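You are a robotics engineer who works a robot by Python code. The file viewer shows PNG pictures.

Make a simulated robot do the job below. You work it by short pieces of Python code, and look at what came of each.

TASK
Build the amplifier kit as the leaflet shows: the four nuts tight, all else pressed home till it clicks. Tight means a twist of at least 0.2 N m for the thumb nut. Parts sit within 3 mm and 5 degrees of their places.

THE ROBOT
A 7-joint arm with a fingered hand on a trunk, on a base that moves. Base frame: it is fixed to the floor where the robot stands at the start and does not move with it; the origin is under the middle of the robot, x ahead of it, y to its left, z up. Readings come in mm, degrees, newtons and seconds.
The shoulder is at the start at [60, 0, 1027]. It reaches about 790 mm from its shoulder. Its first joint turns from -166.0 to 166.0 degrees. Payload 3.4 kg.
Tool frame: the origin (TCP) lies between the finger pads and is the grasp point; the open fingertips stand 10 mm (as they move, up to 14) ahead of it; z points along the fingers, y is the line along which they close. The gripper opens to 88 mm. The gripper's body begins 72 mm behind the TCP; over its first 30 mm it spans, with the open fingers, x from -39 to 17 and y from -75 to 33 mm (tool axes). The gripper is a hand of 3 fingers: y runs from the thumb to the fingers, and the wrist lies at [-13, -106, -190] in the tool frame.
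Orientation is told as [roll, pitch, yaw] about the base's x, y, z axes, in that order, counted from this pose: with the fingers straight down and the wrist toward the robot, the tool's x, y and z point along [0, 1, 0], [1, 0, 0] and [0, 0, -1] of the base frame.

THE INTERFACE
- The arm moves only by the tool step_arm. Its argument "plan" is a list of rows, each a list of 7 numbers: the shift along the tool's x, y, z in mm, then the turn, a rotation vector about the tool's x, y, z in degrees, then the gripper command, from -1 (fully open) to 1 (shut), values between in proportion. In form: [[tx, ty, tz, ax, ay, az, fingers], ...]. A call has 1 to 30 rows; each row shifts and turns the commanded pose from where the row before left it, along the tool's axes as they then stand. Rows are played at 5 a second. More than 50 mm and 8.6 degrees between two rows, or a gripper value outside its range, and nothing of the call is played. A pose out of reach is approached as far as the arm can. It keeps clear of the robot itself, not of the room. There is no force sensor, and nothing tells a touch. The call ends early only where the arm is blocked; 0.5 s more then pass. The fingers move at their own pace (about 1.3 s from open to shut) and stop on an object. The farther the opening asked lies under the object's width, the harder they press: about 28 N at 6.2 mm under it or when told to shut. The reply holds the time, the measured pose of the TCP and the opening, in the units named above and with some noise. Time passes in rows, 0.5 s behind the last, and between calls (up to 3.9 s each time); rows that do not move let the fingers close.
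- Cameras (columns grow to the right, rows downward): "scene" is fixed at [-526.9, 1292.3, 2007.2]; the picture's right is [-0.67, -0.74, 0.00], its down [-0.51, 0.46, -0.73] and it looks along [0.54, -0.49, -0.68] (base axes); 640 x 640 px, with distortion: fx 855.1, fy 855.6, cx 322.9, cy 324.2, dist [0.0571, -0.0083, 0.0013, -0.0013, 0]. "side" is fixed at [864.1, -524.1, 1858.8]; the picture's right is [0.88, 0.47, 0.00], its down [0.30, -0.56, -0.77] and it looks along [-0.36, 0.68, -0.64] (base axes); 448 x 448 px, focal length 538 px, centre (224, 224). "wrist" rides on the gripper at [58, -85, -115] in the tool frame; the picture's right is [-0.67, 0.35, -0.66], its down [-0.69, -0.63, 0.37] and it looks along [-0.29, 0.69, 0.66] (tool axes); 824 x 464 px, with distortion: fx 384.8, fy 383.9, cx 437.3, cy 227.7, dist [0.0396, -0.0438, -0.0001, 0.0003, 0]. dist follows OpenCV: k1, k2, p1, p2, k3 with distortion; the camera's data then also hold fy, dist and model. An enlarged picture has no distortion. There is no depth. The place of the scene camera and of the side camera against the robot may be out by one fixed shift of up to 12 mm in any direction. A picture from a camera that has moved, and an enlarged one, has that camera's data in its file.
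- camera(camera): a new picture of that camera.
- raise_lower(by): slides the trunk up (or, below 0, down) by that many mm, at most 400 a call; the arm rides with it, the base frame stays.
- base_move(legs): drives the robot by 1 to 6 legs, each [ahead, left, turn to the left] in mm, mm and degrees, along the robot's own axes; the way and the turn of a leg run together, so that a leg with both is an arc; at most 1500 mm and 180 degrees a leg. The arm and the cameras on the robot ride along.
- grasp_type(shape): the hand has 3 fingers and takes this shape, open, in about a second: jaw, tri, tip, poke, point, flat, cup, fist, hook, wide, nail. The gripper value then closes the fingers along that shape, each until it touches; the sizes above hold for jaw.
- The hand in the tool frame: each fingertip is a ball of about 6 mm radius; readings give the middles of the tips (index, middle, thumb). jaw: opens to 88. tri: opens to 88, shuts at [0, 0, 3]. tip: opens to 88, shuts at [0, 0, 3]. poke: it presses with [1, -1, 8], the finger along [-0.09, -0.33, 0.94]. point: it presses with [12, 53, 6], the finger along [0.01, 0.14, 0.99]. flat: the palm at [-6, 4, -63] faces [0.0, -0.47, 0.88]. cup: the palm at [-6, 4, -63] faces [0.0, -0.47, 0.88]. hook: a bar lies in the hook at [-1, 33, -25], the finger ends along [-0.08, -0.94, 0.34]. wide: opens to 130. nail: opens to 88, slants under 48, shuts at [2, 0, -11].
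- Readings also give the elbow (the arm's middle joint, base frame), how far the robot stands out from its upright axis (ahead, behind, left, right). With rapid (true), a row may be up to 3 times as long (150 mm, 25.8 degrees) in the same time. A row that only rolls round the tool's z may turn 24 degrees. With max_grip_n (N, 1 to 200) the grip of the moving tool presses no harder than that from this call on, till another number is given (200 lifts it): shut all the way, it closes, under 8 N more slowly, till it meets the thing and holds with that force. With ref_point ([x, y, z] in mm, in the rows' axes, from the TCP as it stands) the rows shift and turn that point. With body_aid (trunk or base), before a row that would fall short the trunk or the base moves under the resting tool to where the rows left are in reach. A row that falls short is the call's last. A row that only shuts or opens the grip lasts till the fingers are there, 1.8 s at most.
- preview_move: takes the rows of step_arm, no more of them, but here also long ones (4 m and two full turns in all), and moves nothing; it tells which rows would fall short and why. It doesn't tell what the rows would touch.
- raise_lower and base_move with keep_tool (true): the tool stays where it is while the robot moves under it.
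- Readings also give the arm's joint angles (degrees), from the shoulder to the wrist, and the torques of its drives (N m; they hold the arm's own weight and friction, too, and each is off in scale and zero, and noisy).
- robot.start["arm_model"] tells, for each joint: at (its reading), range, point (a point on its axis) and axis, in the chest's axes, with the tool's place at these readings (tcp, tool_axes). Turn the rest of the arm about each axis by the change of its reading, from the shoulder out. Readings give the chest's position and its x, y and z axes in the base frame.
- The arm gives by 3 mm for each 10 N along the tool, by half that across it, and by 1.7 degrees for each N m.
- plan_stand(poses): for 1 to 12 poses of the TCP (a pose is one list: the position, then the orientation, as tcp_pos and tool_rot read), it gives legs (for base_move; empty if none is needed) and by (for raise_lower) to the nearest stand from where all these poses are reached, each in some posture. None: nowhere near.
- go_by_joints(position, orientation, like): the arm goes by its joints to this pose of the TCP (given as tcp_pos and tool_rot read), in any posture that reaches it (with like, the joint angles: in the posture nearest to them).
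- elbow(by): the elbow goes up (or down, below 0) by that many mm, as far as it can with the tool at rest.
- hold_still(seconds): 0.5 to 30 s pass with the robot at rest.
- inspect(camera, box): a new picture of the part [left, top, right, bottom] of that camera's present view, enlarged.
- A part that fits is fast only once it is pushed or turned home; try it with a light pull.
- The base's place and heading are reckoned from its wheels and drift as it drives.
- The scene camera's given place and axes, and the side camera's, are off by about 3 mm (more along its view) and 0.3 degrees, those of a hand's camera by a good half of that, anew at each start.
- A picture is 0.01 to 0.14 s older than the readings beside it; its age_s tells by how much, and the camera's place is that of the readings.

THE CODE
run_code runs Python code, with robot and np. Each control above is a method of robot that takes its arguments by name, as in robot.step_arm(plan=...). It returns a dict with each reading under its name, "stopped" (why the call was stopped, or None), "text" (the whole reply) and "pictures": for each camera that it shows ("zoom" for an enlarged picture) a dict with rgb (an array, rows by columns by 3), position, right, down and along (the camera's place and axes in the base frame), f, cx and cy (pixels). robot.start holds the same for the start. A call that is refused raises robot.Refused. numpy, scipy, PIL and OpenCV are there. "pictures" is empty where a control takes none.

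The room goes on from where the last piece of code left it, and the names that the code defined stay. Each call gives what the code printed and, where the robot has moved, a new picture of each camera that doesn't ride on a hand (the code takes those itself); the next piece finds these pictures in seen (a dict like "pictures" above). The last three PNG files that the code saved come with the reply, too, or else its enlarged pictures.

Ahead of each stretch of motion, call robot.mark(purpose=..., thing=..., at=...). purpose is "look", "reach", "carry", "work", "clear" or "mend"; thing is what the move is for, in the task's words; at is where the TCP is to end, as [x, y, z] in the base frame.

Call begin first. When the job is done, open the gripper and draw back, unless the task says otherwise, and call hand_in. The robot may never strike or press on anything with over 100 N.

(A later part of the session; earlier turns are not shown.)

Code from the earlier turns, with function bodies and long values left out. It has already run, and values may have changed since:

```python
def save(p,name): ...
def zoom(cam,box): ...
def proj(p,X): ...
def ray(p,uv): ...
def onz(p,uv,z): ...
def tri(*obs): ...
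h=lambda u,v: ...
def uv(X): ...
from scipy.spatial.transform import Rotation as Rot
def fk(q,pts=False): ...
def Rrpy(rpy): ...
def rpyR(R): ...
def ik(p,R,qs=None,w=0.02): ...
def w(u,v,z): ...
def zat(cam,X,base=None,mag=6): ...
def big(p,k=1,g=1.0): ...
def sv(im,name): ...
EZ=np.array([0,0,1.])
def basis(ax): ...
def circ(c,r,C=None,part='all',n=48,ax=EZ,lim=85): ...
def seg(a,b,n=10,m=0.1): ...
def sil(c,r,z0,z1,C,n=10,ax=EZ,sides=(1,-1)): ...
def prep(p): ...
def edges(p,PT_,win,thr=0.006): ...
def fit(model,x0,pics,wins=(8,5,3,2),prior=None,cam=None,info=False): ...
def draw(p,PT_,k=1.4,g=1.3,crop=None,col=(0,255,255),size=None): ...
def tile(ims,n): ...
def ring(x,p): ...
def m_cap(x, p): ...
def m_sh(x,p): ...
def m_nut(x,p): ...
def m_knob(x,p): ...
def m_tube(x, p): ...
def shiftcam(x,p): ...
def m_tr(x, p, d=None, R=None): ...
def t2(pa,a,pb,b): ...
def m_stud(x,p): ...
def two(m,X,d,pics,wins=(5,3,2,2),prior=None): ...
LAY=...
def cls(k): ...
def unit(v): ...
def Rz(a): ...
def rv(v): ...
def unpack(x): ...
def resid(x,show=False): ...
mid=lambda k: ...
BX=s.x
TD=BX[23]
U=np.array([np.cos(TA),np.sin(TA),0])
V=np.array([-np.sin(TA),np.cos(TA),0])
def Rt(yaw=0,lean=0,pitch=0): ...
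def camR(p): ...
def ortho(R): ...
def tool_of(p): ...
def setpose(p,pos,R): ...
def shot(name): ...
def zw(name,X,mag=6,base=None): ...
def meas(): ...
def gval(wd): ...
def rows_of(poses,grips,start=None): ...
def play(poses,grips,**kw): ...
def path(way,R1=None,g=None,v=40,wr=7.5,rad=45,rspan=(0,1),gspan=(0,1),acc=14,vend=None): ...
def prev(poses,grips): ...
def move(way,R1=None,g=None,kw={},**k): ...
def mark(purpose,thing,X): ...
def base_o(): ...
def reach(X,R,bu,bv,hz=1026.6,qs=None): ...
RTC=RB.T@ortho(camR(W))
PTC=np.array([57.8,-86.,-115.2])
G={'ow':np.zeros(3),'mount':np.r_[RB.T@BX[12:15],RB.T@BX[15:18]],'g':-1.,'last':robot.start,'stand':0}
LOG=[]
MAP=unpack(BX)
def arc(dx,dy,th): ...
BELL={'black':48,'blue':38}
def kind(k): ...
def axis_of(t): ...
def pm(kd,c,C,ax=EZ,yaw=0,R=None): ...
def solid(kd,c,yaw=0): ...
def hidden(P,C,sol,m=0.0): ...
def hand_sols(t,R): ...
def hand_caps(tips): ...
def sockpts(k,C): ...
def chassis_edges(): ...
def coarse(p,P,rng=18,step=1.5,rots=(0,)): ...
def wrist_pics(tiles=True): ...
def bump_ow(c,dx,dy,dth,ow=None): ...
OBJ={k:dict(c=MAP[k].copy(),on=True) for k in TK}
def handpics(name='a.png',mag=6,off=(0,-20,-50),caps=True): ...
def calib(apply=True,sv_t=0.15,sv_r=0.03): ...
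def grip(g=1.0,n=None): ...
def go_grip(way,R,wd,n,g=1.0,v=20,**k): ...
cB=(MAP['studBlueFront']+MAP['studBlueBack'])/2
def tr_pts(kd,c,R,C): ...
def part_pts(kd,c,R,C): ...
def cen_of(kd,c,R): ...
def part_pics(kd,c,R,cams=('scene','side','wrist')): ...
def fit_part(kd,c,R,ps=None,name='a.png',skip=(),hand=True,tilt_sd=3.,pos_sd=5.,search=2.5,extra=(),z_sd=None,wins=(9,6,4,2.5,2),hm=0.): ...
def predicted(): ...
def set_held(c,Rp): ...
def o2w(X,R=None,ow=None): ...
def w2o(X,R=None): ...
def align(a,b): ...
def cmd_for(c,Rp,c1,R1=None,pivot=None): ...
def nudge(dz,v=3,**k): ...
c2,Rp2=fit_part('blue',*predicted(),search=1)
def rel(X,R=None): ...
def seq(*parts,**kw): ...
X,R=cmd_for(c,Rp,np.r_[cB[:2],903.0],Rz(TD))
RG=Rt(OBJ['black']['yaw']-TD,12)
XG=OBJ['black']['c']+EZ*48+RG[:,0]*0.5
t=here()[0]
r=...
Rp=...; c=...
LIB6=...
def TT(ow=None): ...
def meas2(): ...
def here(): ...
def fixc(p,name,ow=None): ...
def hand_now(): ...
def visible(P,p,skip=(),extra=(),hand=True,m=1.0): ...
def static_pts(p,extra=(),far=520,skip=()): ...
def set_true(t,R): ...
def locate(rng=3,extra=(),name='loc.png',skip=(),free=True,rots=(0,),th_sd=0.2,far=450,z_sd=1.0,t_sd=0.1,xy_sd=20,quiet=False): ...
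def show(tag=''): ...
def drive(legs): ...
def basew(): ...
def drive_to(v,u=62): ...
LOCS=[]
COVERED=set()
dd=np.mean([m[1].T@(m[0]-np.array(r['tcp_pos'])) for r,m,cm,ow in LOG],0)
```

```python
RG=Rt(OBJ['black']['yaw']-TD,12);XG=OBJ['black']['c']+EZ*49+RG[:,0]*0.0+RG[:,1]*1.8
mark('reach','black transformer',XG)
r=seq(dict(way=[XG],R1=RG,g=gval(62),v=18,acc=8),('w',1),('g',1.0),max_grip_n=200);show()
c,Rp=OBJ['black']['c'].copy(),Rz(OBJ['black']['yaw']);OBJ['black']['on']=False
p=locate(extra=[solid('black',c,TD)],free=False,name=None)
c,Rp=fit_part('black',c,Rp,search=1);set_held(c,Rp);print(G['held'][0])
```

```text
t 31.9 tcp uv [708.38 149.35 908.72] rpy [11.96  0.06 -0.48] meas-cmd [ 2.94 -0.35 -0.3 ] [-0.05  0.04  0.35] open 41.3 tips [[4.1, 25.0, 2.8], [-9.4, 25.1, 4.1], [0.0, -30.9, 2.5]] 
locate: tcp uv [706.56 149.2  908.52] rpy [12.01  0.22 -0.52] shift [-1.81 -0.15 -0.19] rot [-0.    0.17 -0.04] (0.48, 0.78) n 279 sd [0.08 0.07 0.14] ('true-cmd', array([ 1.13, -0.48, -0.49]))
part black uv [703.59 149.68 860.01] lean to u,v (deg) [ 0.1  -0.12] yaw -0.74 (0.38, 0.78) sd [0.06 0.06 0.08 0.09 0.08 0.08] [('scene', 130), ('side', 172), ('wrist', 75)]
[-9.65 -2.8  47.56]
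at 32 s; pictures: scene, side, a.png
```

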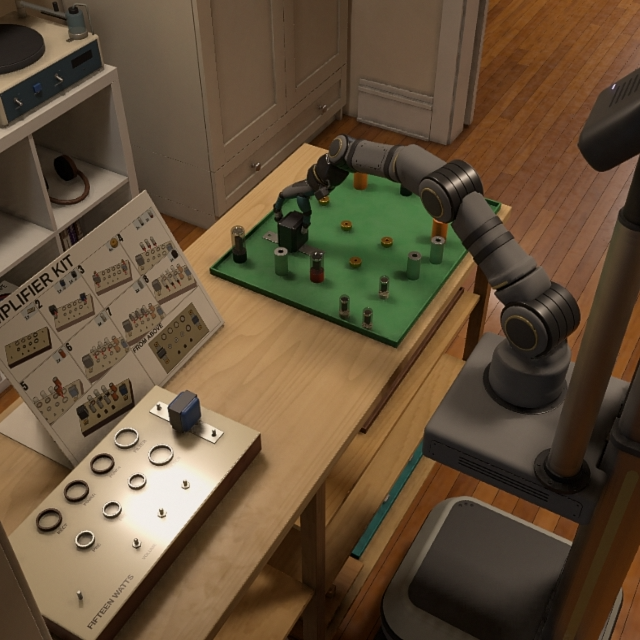

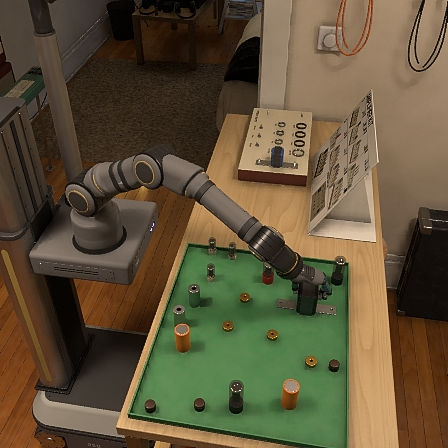

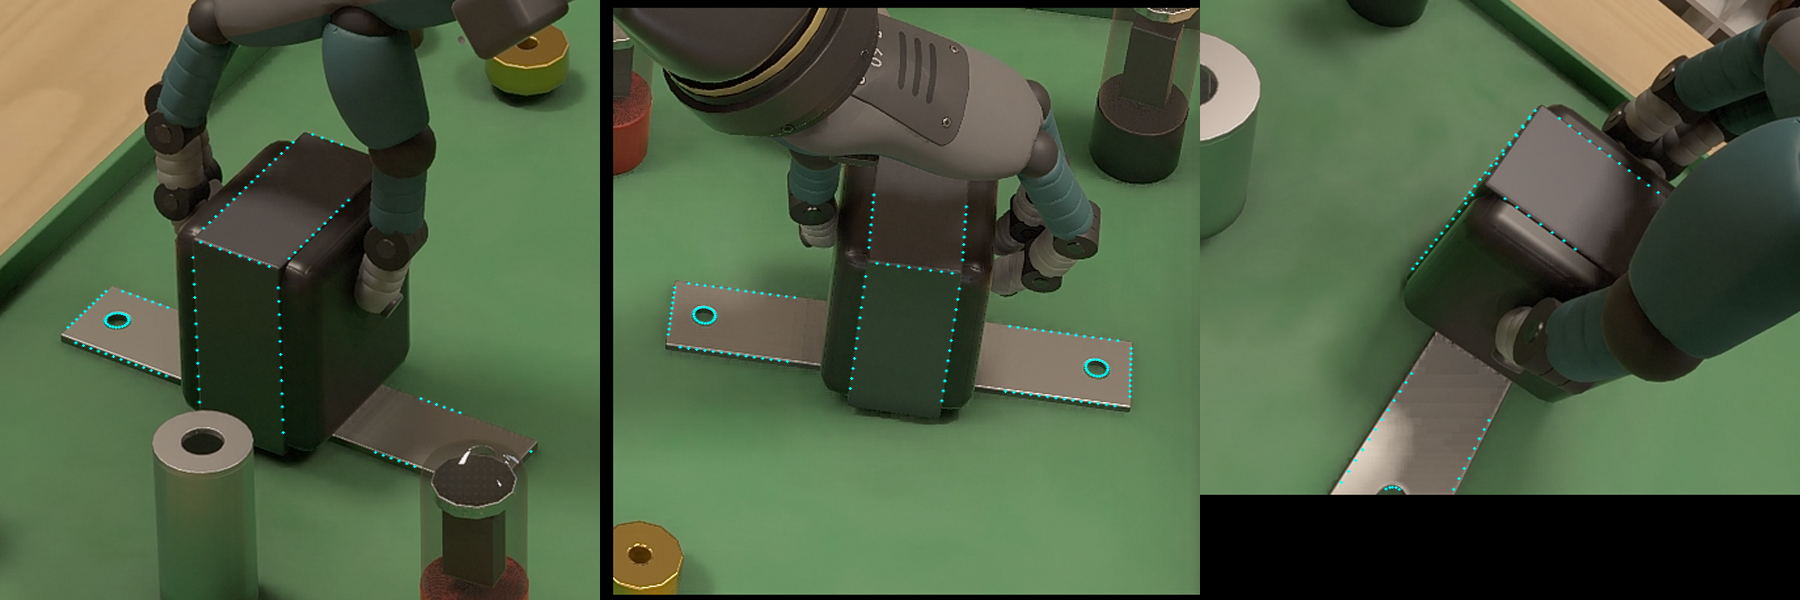

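```python
cK=(MAP['studBlackFront']+MAP['studBlackBack'])/2
RP=Rt(0,12);XP=cK+EZ*13-RP@G['held'][0]
mark('carry','black transformer',XP-EZ*25)
t=here()[0]
r=seq(dict(way=[np.r_[t[:2],1010],w(590,260,1020)],R1=RP,rad=50,v=35,acc=7,rspan=(0.3,1)));show()
r=drive_to(603);show();print(basew())
c,Rp=predicted();p=locate(rng=8,extra=[solid('black',c,TD)]);print(basew())
c,Rp=fit_part('black',*predicted());set_held(c,Rp);print(G['held'][0])
```

```text
t 34.8 tcp uv [ 592.23  259.83 1018.32] rpy [11.9  -0.25 -0.18] meas-cmd [ 2.23 -0.19 -1.68] [-0.02 -0.27 -0.18] open 33.4 tips [[4.3, 24.3, 3.3], [-9.2, 23.9, 4.2], [-1.4, -29.4, 2.8]] 
 t 37.2 tcp uv [ 589.95  567.5  1018.84] rpy [11.87 -0.22 -0.17] meas-cmd [ 2.23 -0.18 -1.68] [-0.05 -0.25 -0.18] open 33.4 tips [[4.3, 24.3, 3.3], [-9.2, 23.9, 4.2], [-1.4, -29.4, 2.8]] 
[ 62.49 609.38   0.03]
locate: tcp uv [ 592.24  566.56 1017.92] rpy [12.05 -0.3  -0.34] shift [ 2.29 -0.94 -0.92] rot [ 0.2  -0.02 -0.17] (0.36, 0.85) n 449 sd [0.13 0.11 0.3 ] 
[ 67.14 609.86  -0.14]
part black uv [589.5  567.56 968.79] lean to u,v (deg) [-0.43 -1.58] yaw -0.98 (0.48, 0.73) sd [0.07 0.06 0.08 0.09 0.07 0.09] [('scene', 171), ('side', 191), ('wrist', 76)]
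[-9.3  -3.01 48.24]
at 37 s; pictures: scene, side, loc.png, a.png
```

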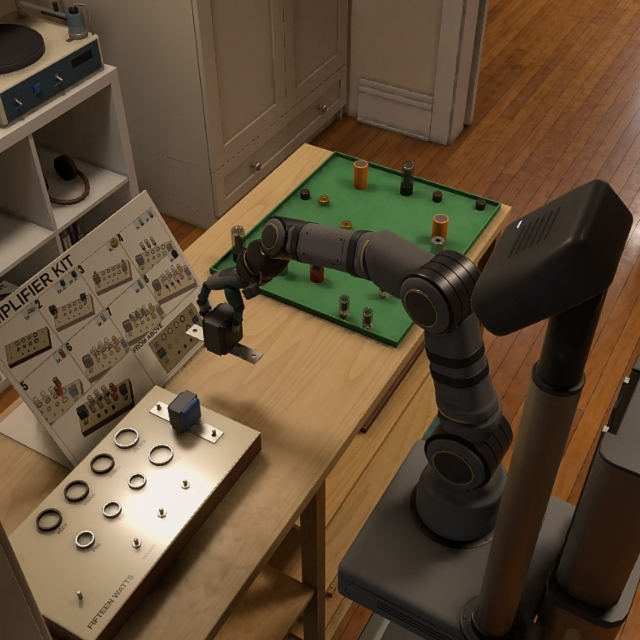

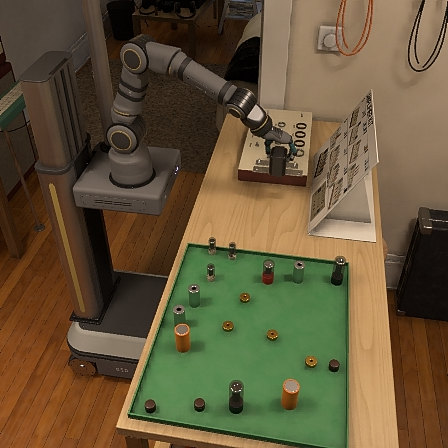

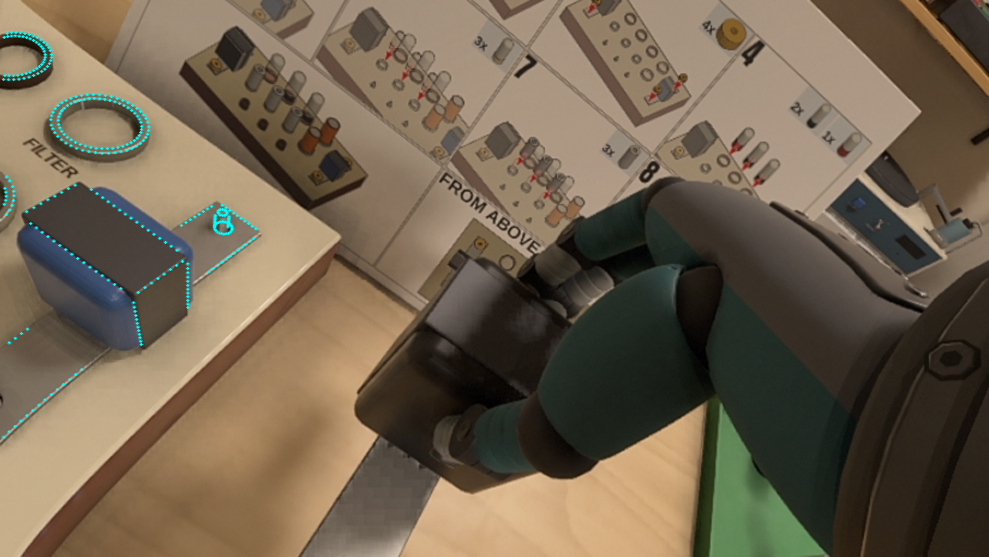

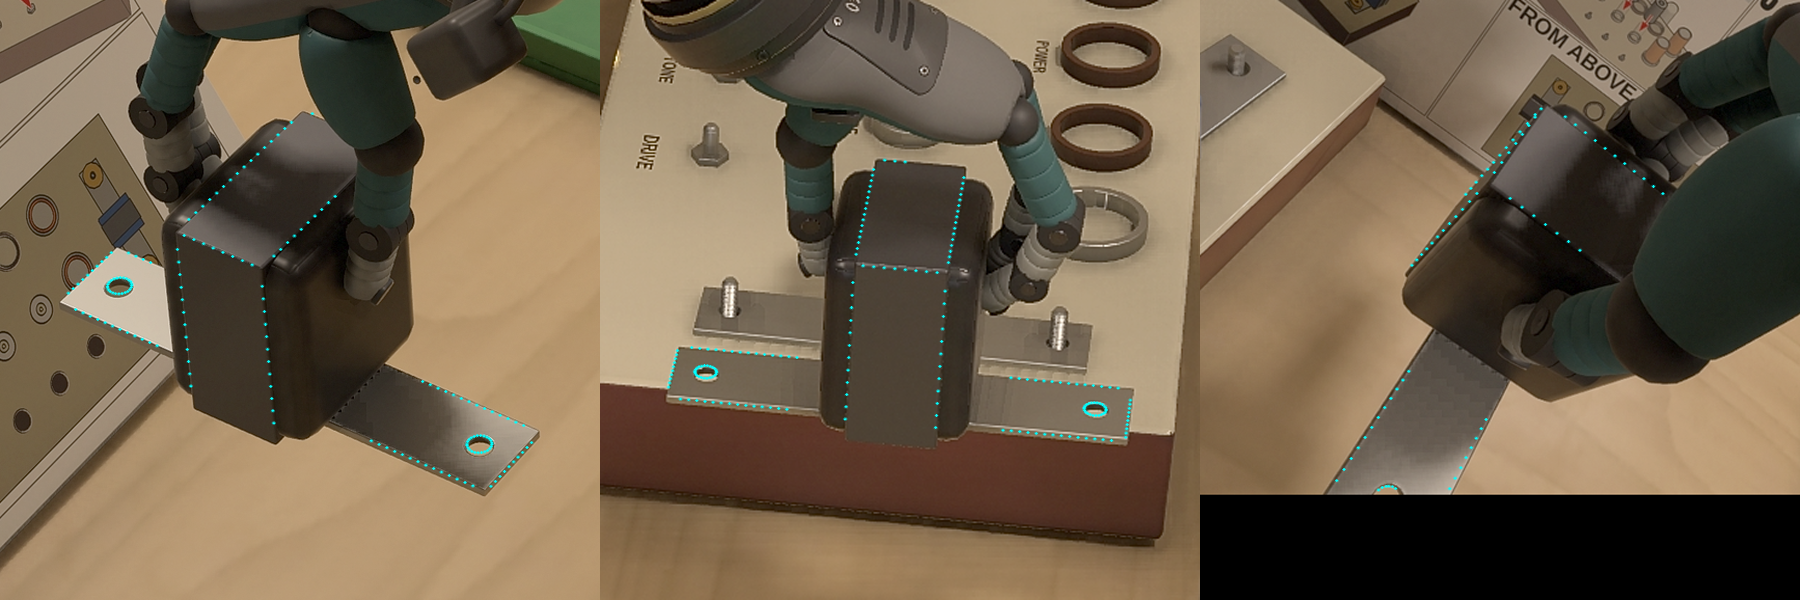

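```python
X,R=cmd_for(c,Rp,np.r_[cK[:2],926],Rz(TD))
t=here()[0]
r=seq(dict(way=[w(583,660,1034),np.r_[(X-V*260)[:2],1032],np.r_[X[:2],1005],X],R1=R,rad=60,v=35,acc=6,rspan=(0,.7)));show();print(r['joint angles'])
c,Rp=predicted()
ps=part_pics('black',c,Rp,('scene','side'));c,Rp=fit_part('black',c,Rp,ps=ps);print(uv(cK))
HP=handpics('b.png',off=(20,-30,-50),caps=False);sv(big(shot('wrist'),1.2,1.2),'c.png')
```

```text
t 42.4 tcp uv [ 586.11 1033.31  973.28] rpy [10.08  0.08  0.96] meas-cmd [ 4.04 -0.08 -1.84] [-0.2  -0.44  0.15] open 33.3 tips [[4.3, 24.3, 3.3], [-9.2, 23.9, 4.2], [-1.4, -29.4, 2.8]] 
[-48.0, 43.8, -2.6, 58.2, -24.2, 47.3, 60.7]
part black uv [ 581.34 1033.93  925.85] lean to u,v (deg) [-0.19 -0.16] yaw 0.59 (0.44, 0.81) sd [0.12 0.1  0.13 0.14 0.17 0.16] [('scene', 124), ('side', 196)]
[ 578.96 1032.96  917.32]
at 42 s; pictures: scene, side, a.png, b.png, c.png
```

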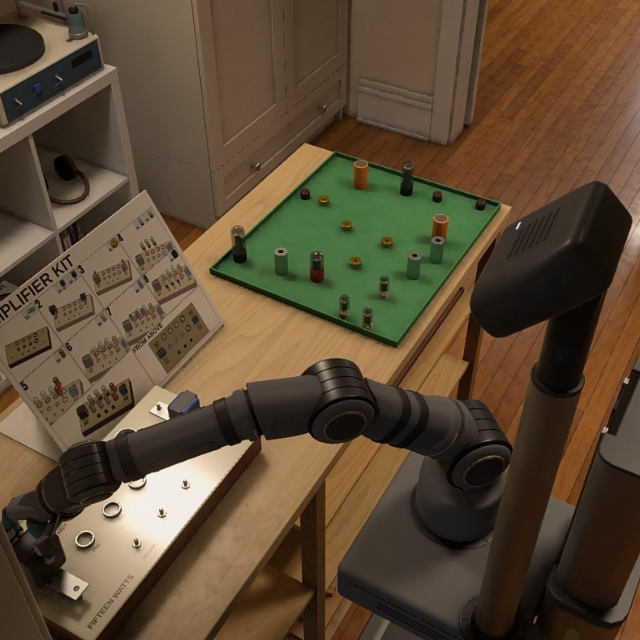

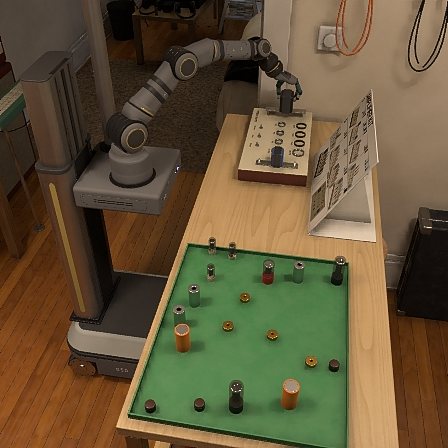

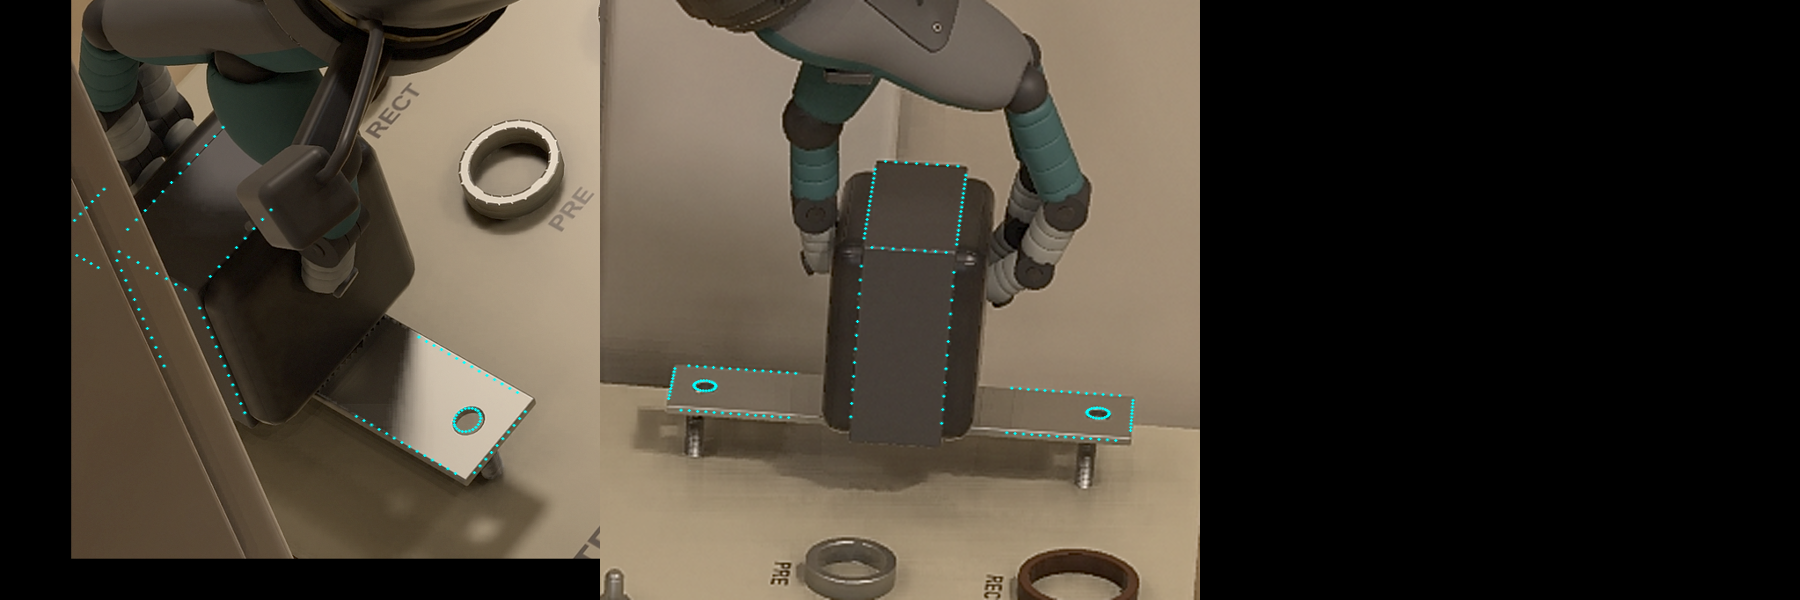

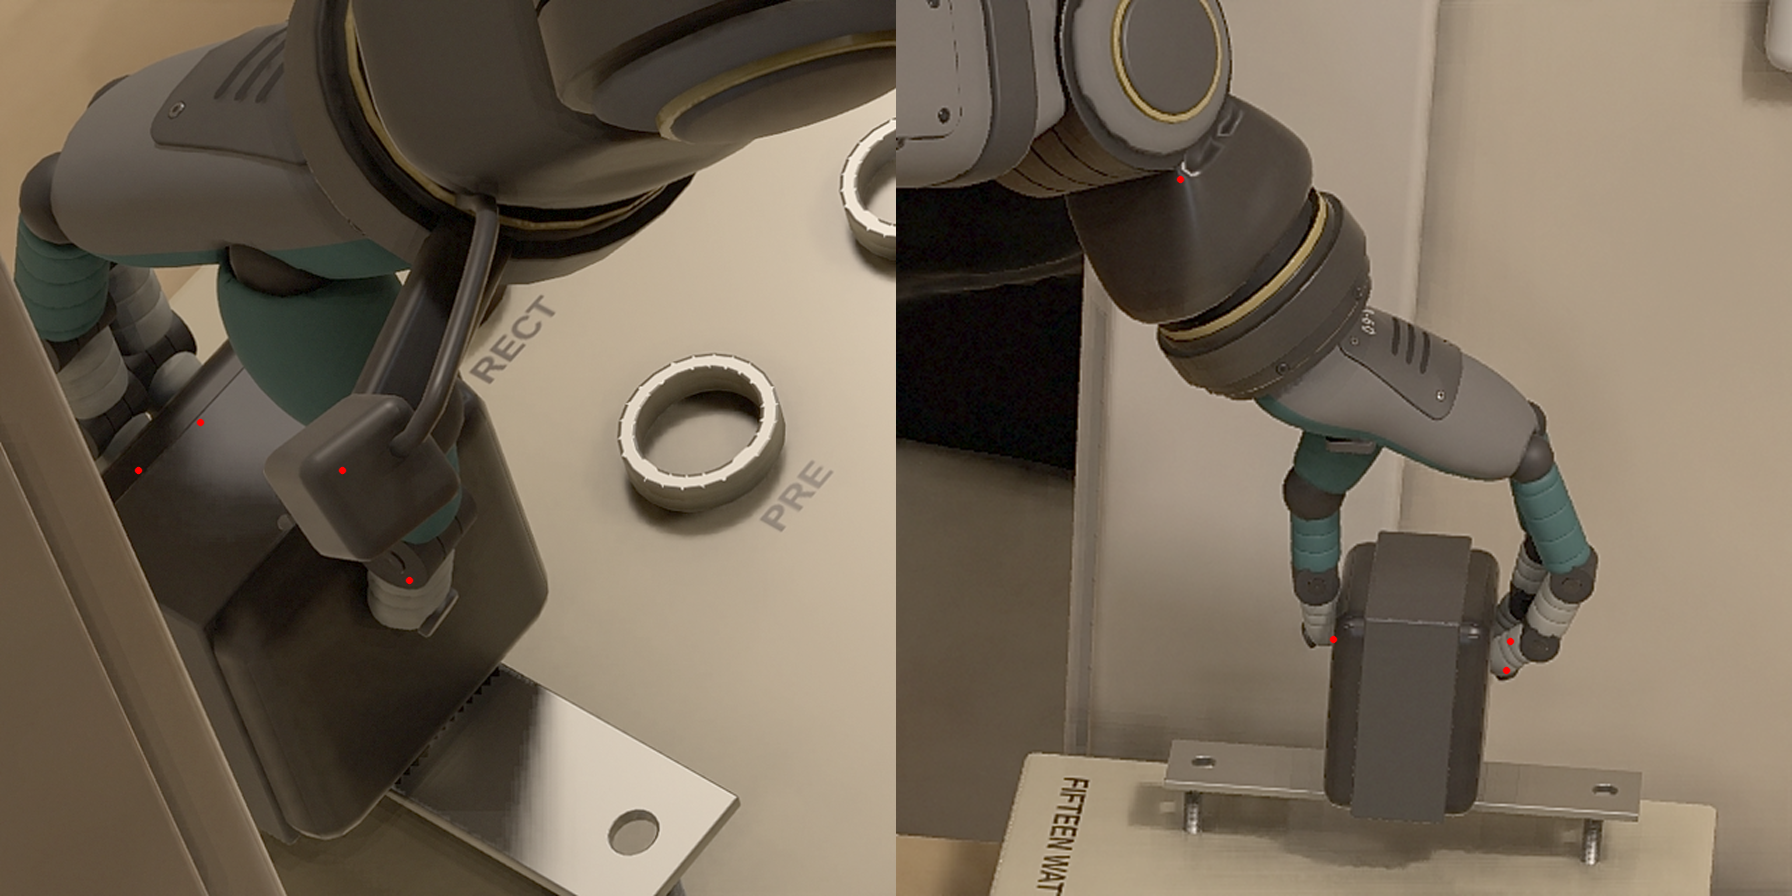

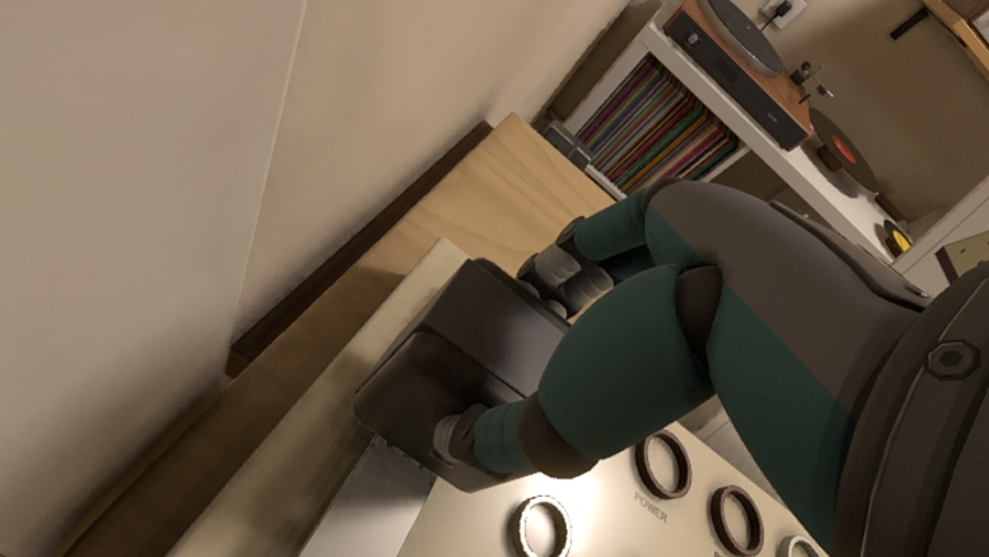

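```python
WALL=('b',w(472+200,1123+70,1200),np.array([200,70,1200.]),TD)
_vis=visible
def visible(P,p,skip=(),extra=(),hand=True,m=1.0):
    ex=list(extra)+[WALL]
    if hand and p['name']!='wrist':
        t,R=here();ex.append(('k',t+R@np.array([61,-92,-122.]),t+R@np.array([30,-75,-135.]),18))
    return _vis(P,p,skip,ex,hand,m)
p=locate(rng=4,extra=[solid('black',c,TD)],skip=('studBlackFront','studBlackBack'))
c,Rp=fit_part('black',c,Rp,search=1);set_held(c,Rp);print(G['held'][0])
X,R=cmd_for(c,Rp,np.r_[cK[:2],921.2],Rz(TD))
r=move([X],R,v=3,acc=3,wr=1.5);show()
p=locate(rng=3,extra=[solid('black',c,TD)],skip=('studBlackFront','studBlackBack'),name=None)
c,Rp=fit_part('black',*predicted(),search=1,name='b.png');set_held(c,Rp);print(G['held'][0],uv(cK))
```

```text
locate: tcp uv [ 585.54 1032.08  972.43] rpy [10.09  0.08  0.96] shift [-0.58 -1.23 -0.85] rot [0. 0. 0.] (0.22, 0.74) n 65 sd [0.53 0.39 0.9 ] 
part black uv [ 581.56 1033.27  926.3 ] lean to u,v (deg) [-0.26  0.43] yaw 0.42 (0.39, 0.69) sd [0.12 0.09 0.09 0.1  0.13 0.15] [('scene', 97), ('side', 196), ('wrist', 77)]
[-6.84 -3.89 45.64]
 t 43.1 tcp uv [ 588.01 1031.01  965.07] rpy [10.49  0.37  0.43] meas-cmd [ 4.88 -0.4  -2.22] [-0.25 -0.41  0.04] open 33.3 tips [[4.3, 24.3, 3.3], [-9.2, 23.9, 4.2], [-1.4, -29.4, 2.8]] 
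locate: tcp uv [ 586.03 1028.61  965.14] rpy [10.48  0.37  0.43] shift [-1.98 -2.4   0.07] rot [-0. -0.  0.] (0.69, 0.38) n 64 sd [0.35 0.3  0.53] 
part black uv [ 578.74 1030.97  921.89] lean to u,v (deg) [-0.01 -1.07] yaw 0.22 (0.44, 0.62) sd [0.1  0.13 0.12 0.16 0.15 0.18] [('scene', 112), ('side', 192), ('wrist', 68)]
[-5.51 -6.99 43.02] [ 578.96 1032.96  917.32]
at 43 s; pictures: scene, side, loc.png, a.png, b.png
```

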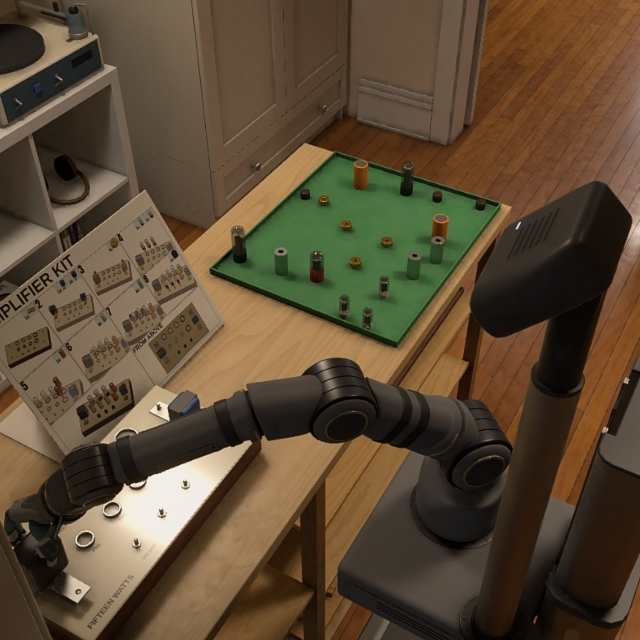

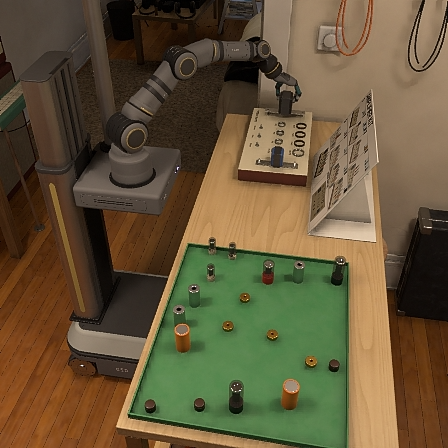

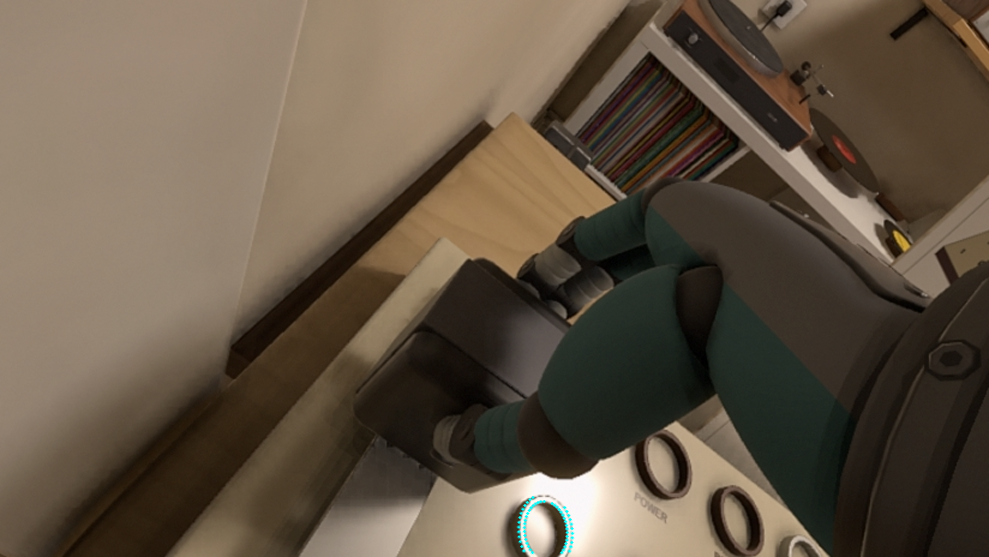

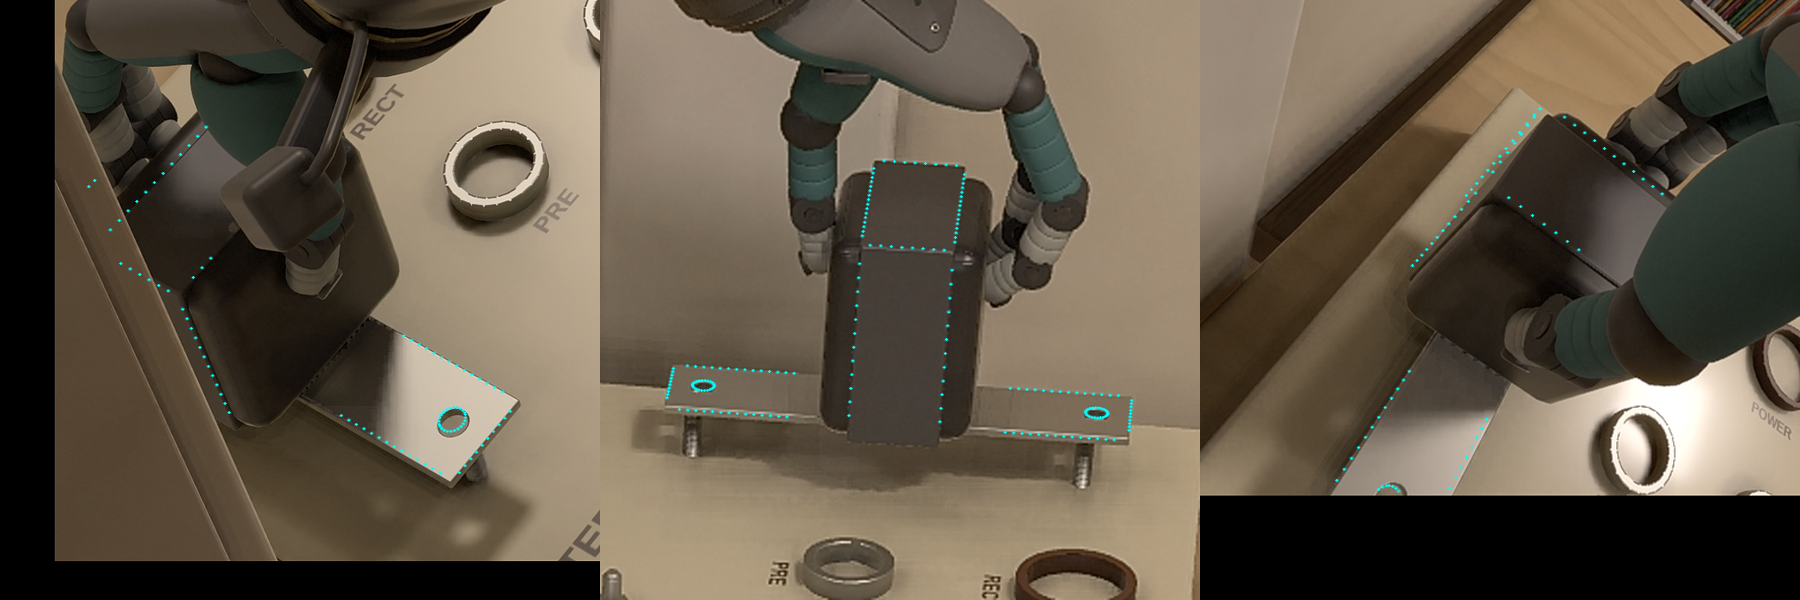

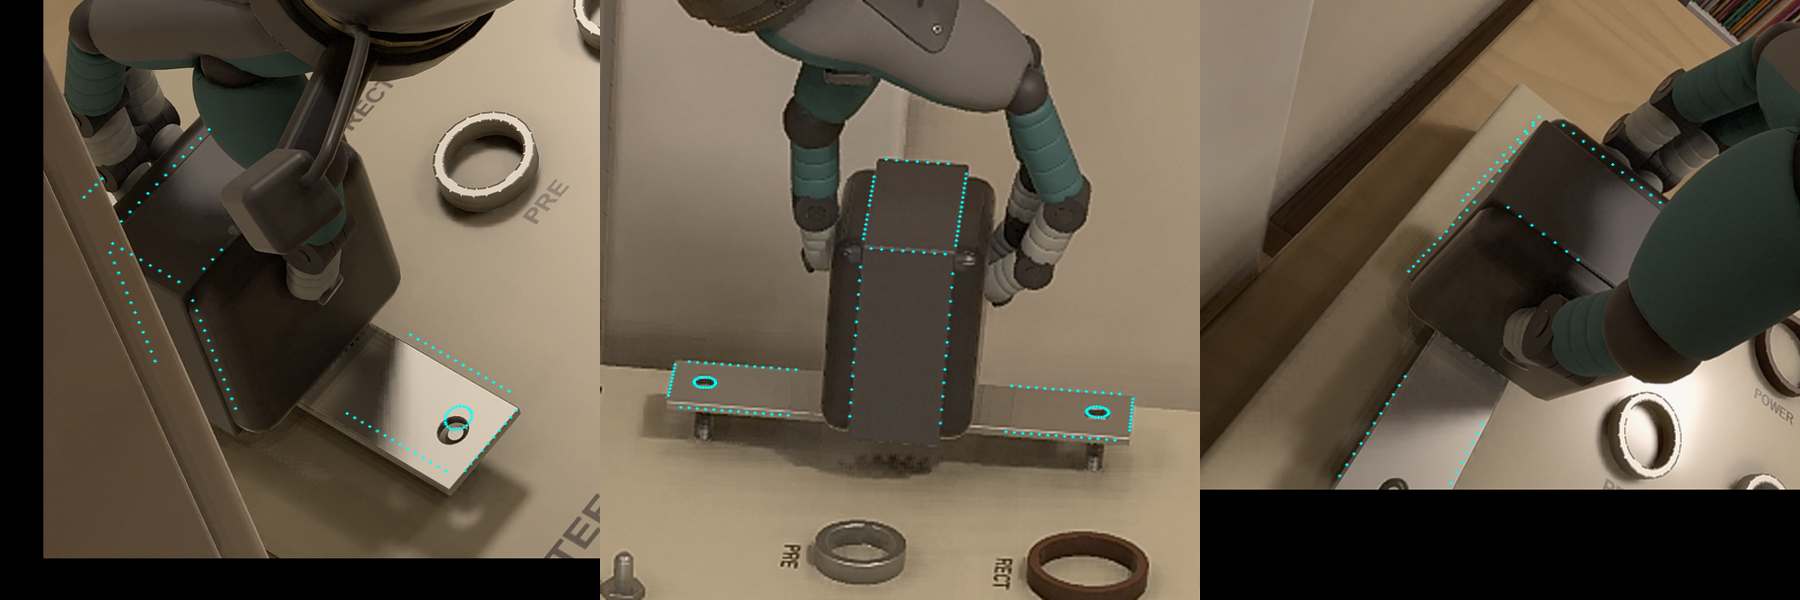

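```python
WALL=('b',w(468+200,1116+70,1200),np.array([200,70,1200.]),TD)
G['true']=None
c0=np.r_[cK[:2],921.0];ps=part_pics('black',c0,Rz(TD),('scene','side'))
c,Rp=fit_part('black',c0,Rz(TD),ps=ps,search=1.2,tilt_sd=1.0);print(uv(cK))
p=zw('side',cK+EZ*3);a=draw(p,np.array([MAP['studBlackFront'],MAP['studBlackBack']]),crop=25,size=1300,g=1.2);sv(a[450:850],'b.png')
```

```text
part black uv [ 578.54 1033.49  920.76] lean to u,v (deg) [0.17 0.08] yaw 0.21 (0.36, 0.84) sd [0.12 0.16 0.11 0.18 0.14 0.18] [('scene', 86), ('side', 179)]
[ 578.96 1032.96  917.32]
at 43 s; pictures: a.png, b.png
```

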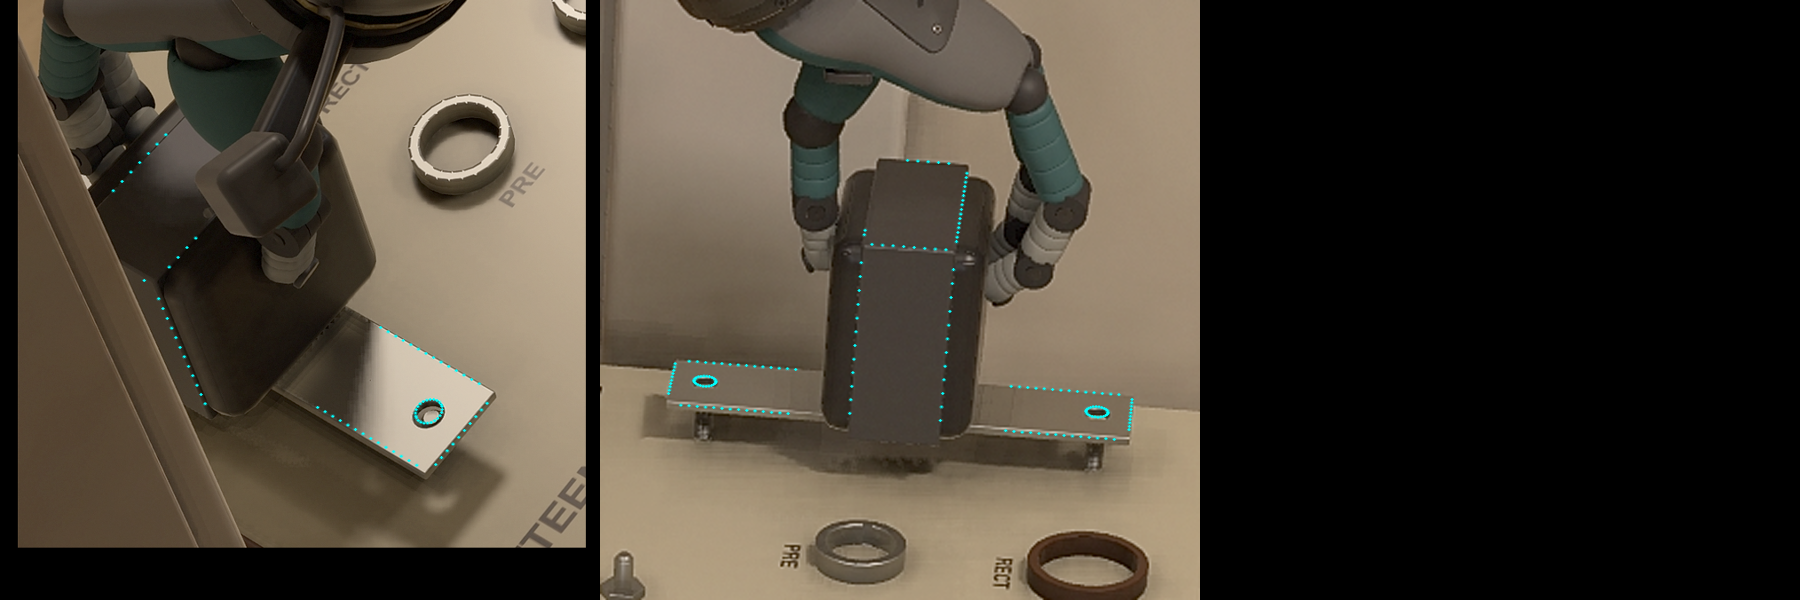

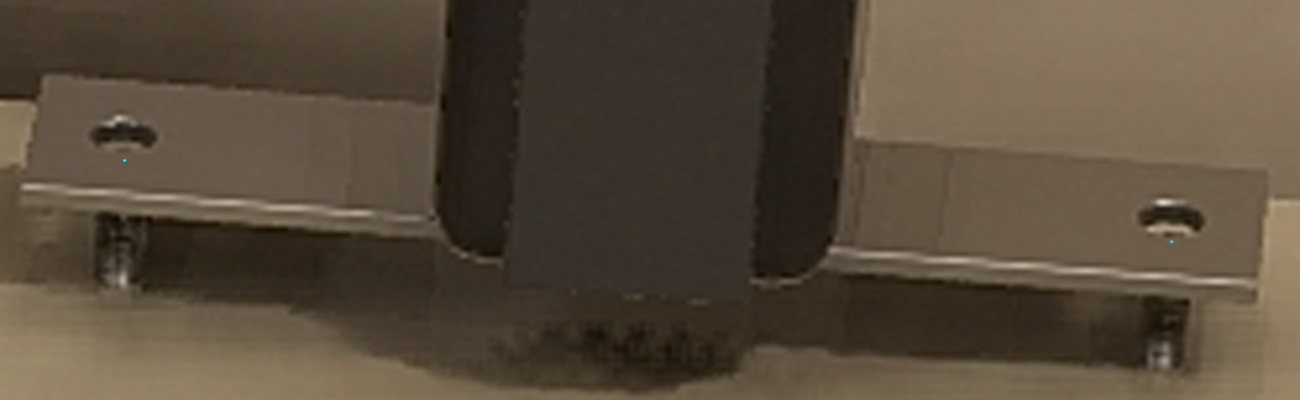

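```python
X,R=cmd_for(c,Rp,np.r_[cK[:2],899.0],Rz(TD))
tc,_=o2w(*G['cmd'])
r=seq(dict(way=[np.r_[X[:2],tc[2]-2],X],R1=R,v=4,acc=1.5,rad=1,rspan=(0,.2)));show();print(r['joint torques'])
c0=np.r_[cK[:2],905.0];ps=part_pics('black',c0,Rz(TD),('scene','side'))
c,Rp=fit_part('black',c0,Rz(TD),ps=ps,search=1.2,tilt_sd=1.0);print(uv(cK))
```

```text
t 45.0 tcp uv [ 588.9  1027.85  947.46] rpy [10.98  0.21  0.1 ] meas-cmd [ 2.59 -0.15  4.05] [ 0.15 -0.27 -0.09] open 33.4 tips [[4.3, 24.3, 3.3], [-9.2, 23.9, 4.2], [-1.4, -29.4, 2.8]] 
[-0.56, -11.38, -0.78, -2.94, -0.06, 0.05, 0.03]
part black uv [ 578.02 1032.65  905.02] lean to u,v (deg) [0.13 0.05] yaw -0.2 (0.43, 0.83) sd [0.11 0.13 0.14 0.15 0.17 0.18] [('scene', 89), ('side', 179)]
[ 578.96 1032.96  917.32]
at 45 s; pictures: scene, side, a.png
```

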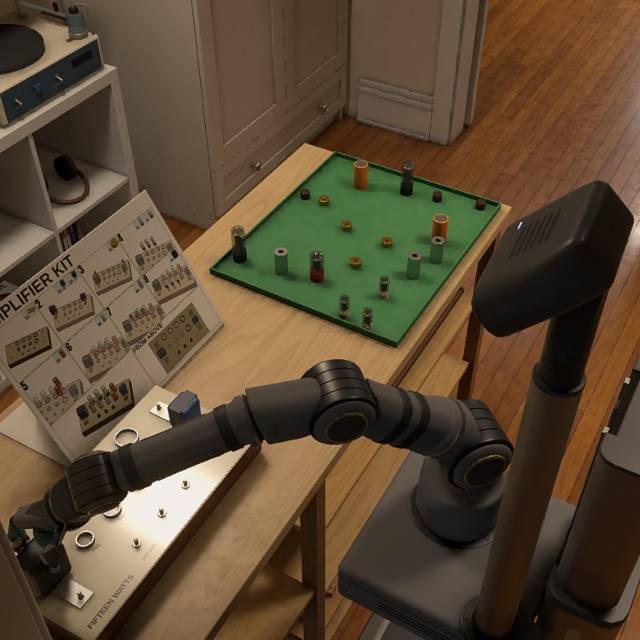

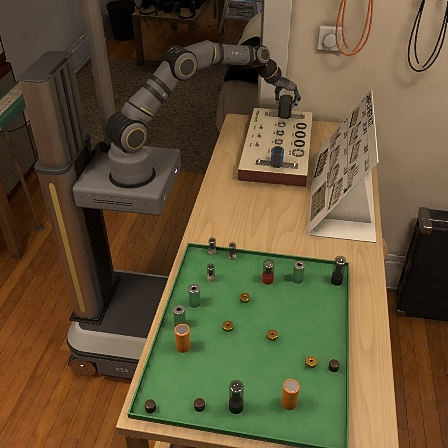

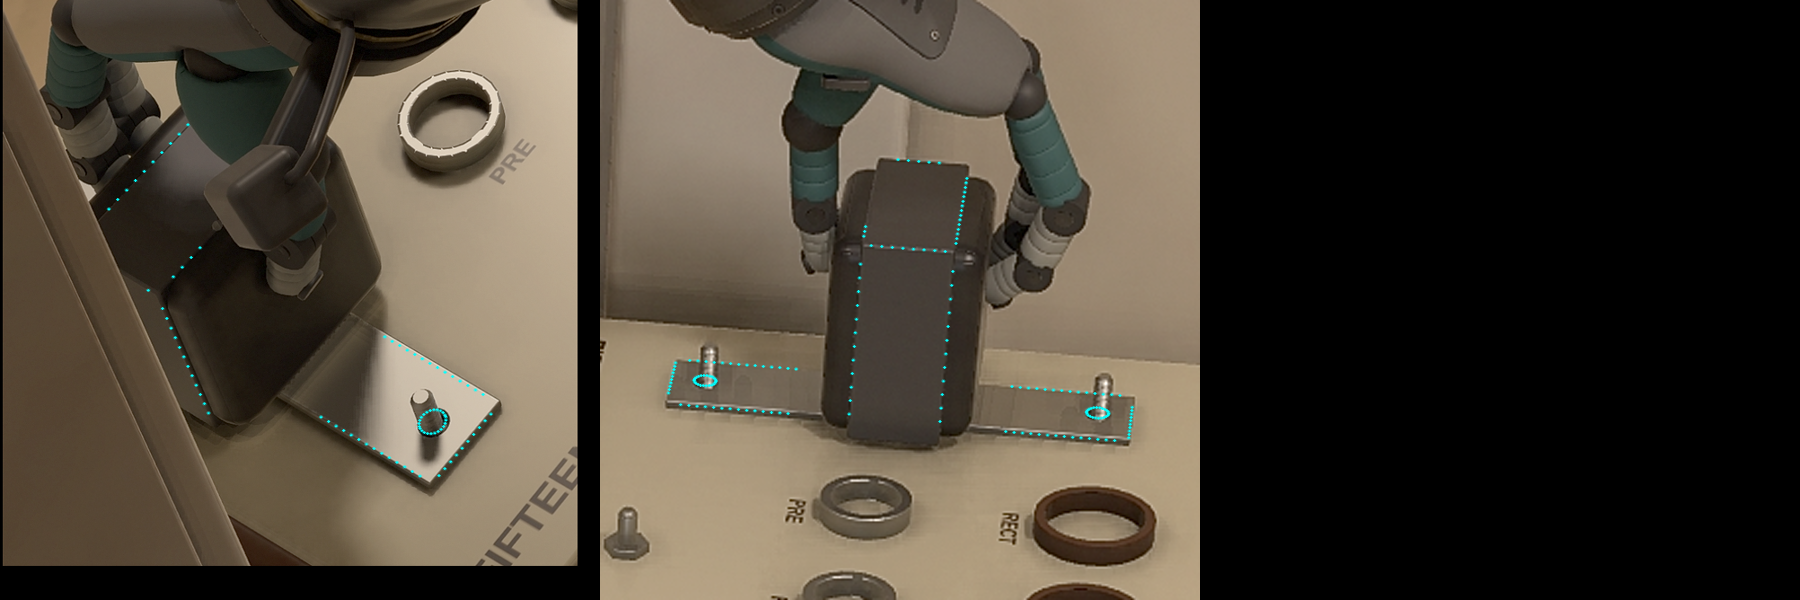

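```python
OBJ['black'].update(c=np.r_[c[:2],905.05],yaw=TD-0.2,on=True)
del LOCS[-2:]
def ow_from(l):
    yaw=lambda Q:np.degrees(np.arctan2(Q[1,0]-Q[0,1],Q[0,0]+Q[1,1]))
    th=yaw(l['R']@l['meas'][1].T);d=l['t']-Rz(th)@l['meas'][0];G['ow']=np.array([d[0],d[1],th]);G['dz']=d[2]
ow_from(LOCS[-1]);print(G['ow'],G['dz']);show()
tc,Rc=o2w(*G['cmd'])
mark('clear','black transformer',tc+EZ*70)
r=seq(dict(way=[tc+EZ*3.5],v=4,acc=4),('g',gval(66)));show()
def grasp_pose(k,yaw,dz,lean=0):
    R=Rt(yaw,lean);return OBJ[k]['c']+EZ*dz+R[:,0]*GOFF[0]+R[:,1]*GOFF[1],R
GOFF=np.array([2.0,1.8])
XG,RG=grasp_pose('nut4',-45,-2.0)
mark('reach','thumb nut',XG)
t=here()[0]
r=seq(dict(way=[np.r_[t[:2],1020],w(560,700,1020),np.r_[XG[:2],990],XG+EZ*32],R1=RG,g=gval(42),rad=80,v=48,acc=12,rspan=(0.12,0.9),gspan=(0.3,0.8)));show();print(r['joint angles'])
p=locate(rng=6)
c0=OBJ['black']['c'];c,Rp=fit_part('black',c0,Rz(TD),ps=part_pics('black',c0,Rz(TD),('scene','side')),skip=('black',),hand=False,search=1,tilt_sd=0.5)
```

```text
[4.58 0.21 0.3 ] -0.030720113546863104
 t 45.0 tcp uv [ 580.31 1032.09  953.98] rpy [10.98  0.21  0.1 ] meas-cmd [ 2.59 -0.15  4.05] [ 0.15 -0.27 -0.09] open 33.4 tips [[4.3, 24.3, 3.3], [-9.2, 23.9, 4.2], [-1.4, -29.4, 2.8]] 
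 t 47.4 tcp uv [ 580.6  1031.97  949.81] rpy [10.9   0.42 -0.06] meas-cmd [ 2.88 -0.26 -3.62] [ 0.   -0.1  -0.24] open 66.6 tips [[4.9, 38.5, 3.3], [-9.8, 39.1, 2.3], [-0.5, -39.5, 2.9]] 
 t 53.5 tcp uv [556.49 146.52 897.68] rpy [ -0.01  -0.16 -45.08] meas-cmd [ 1.33  0.2  -3.55] [-0.09 -0.14 -0.08] open 42.3 tips [[5.2, 26.5, 2.9], [-9.2, 27.3, 3.2], [-0.3, -26.6, 3.4]] 
[35.7, 53.5, -24.4, 58.7, 33.6, 35.6, -20.9]
locate: tcp uv [554.44 146.26 899.99] rpy [ -0.2   -0.11 -45.06] shift [-2.05 -0.26  2.31] rot [-0.15  0.13  0.02] (0.33, 0.71) n 432 sd [0.07 0.04 0.22] 
part black uv [ 578.1  1032.73  904.59] lean to u,v (deg) [-0.28 -0.08] yaw 0.04 (0.53, 0.72) sd [0.12 0.12 0.11 0.15 0.16 0.15] [('scene', 115), ('side', 196)]
at 53 s; pictures: scene, side, loc.png, a.png
```

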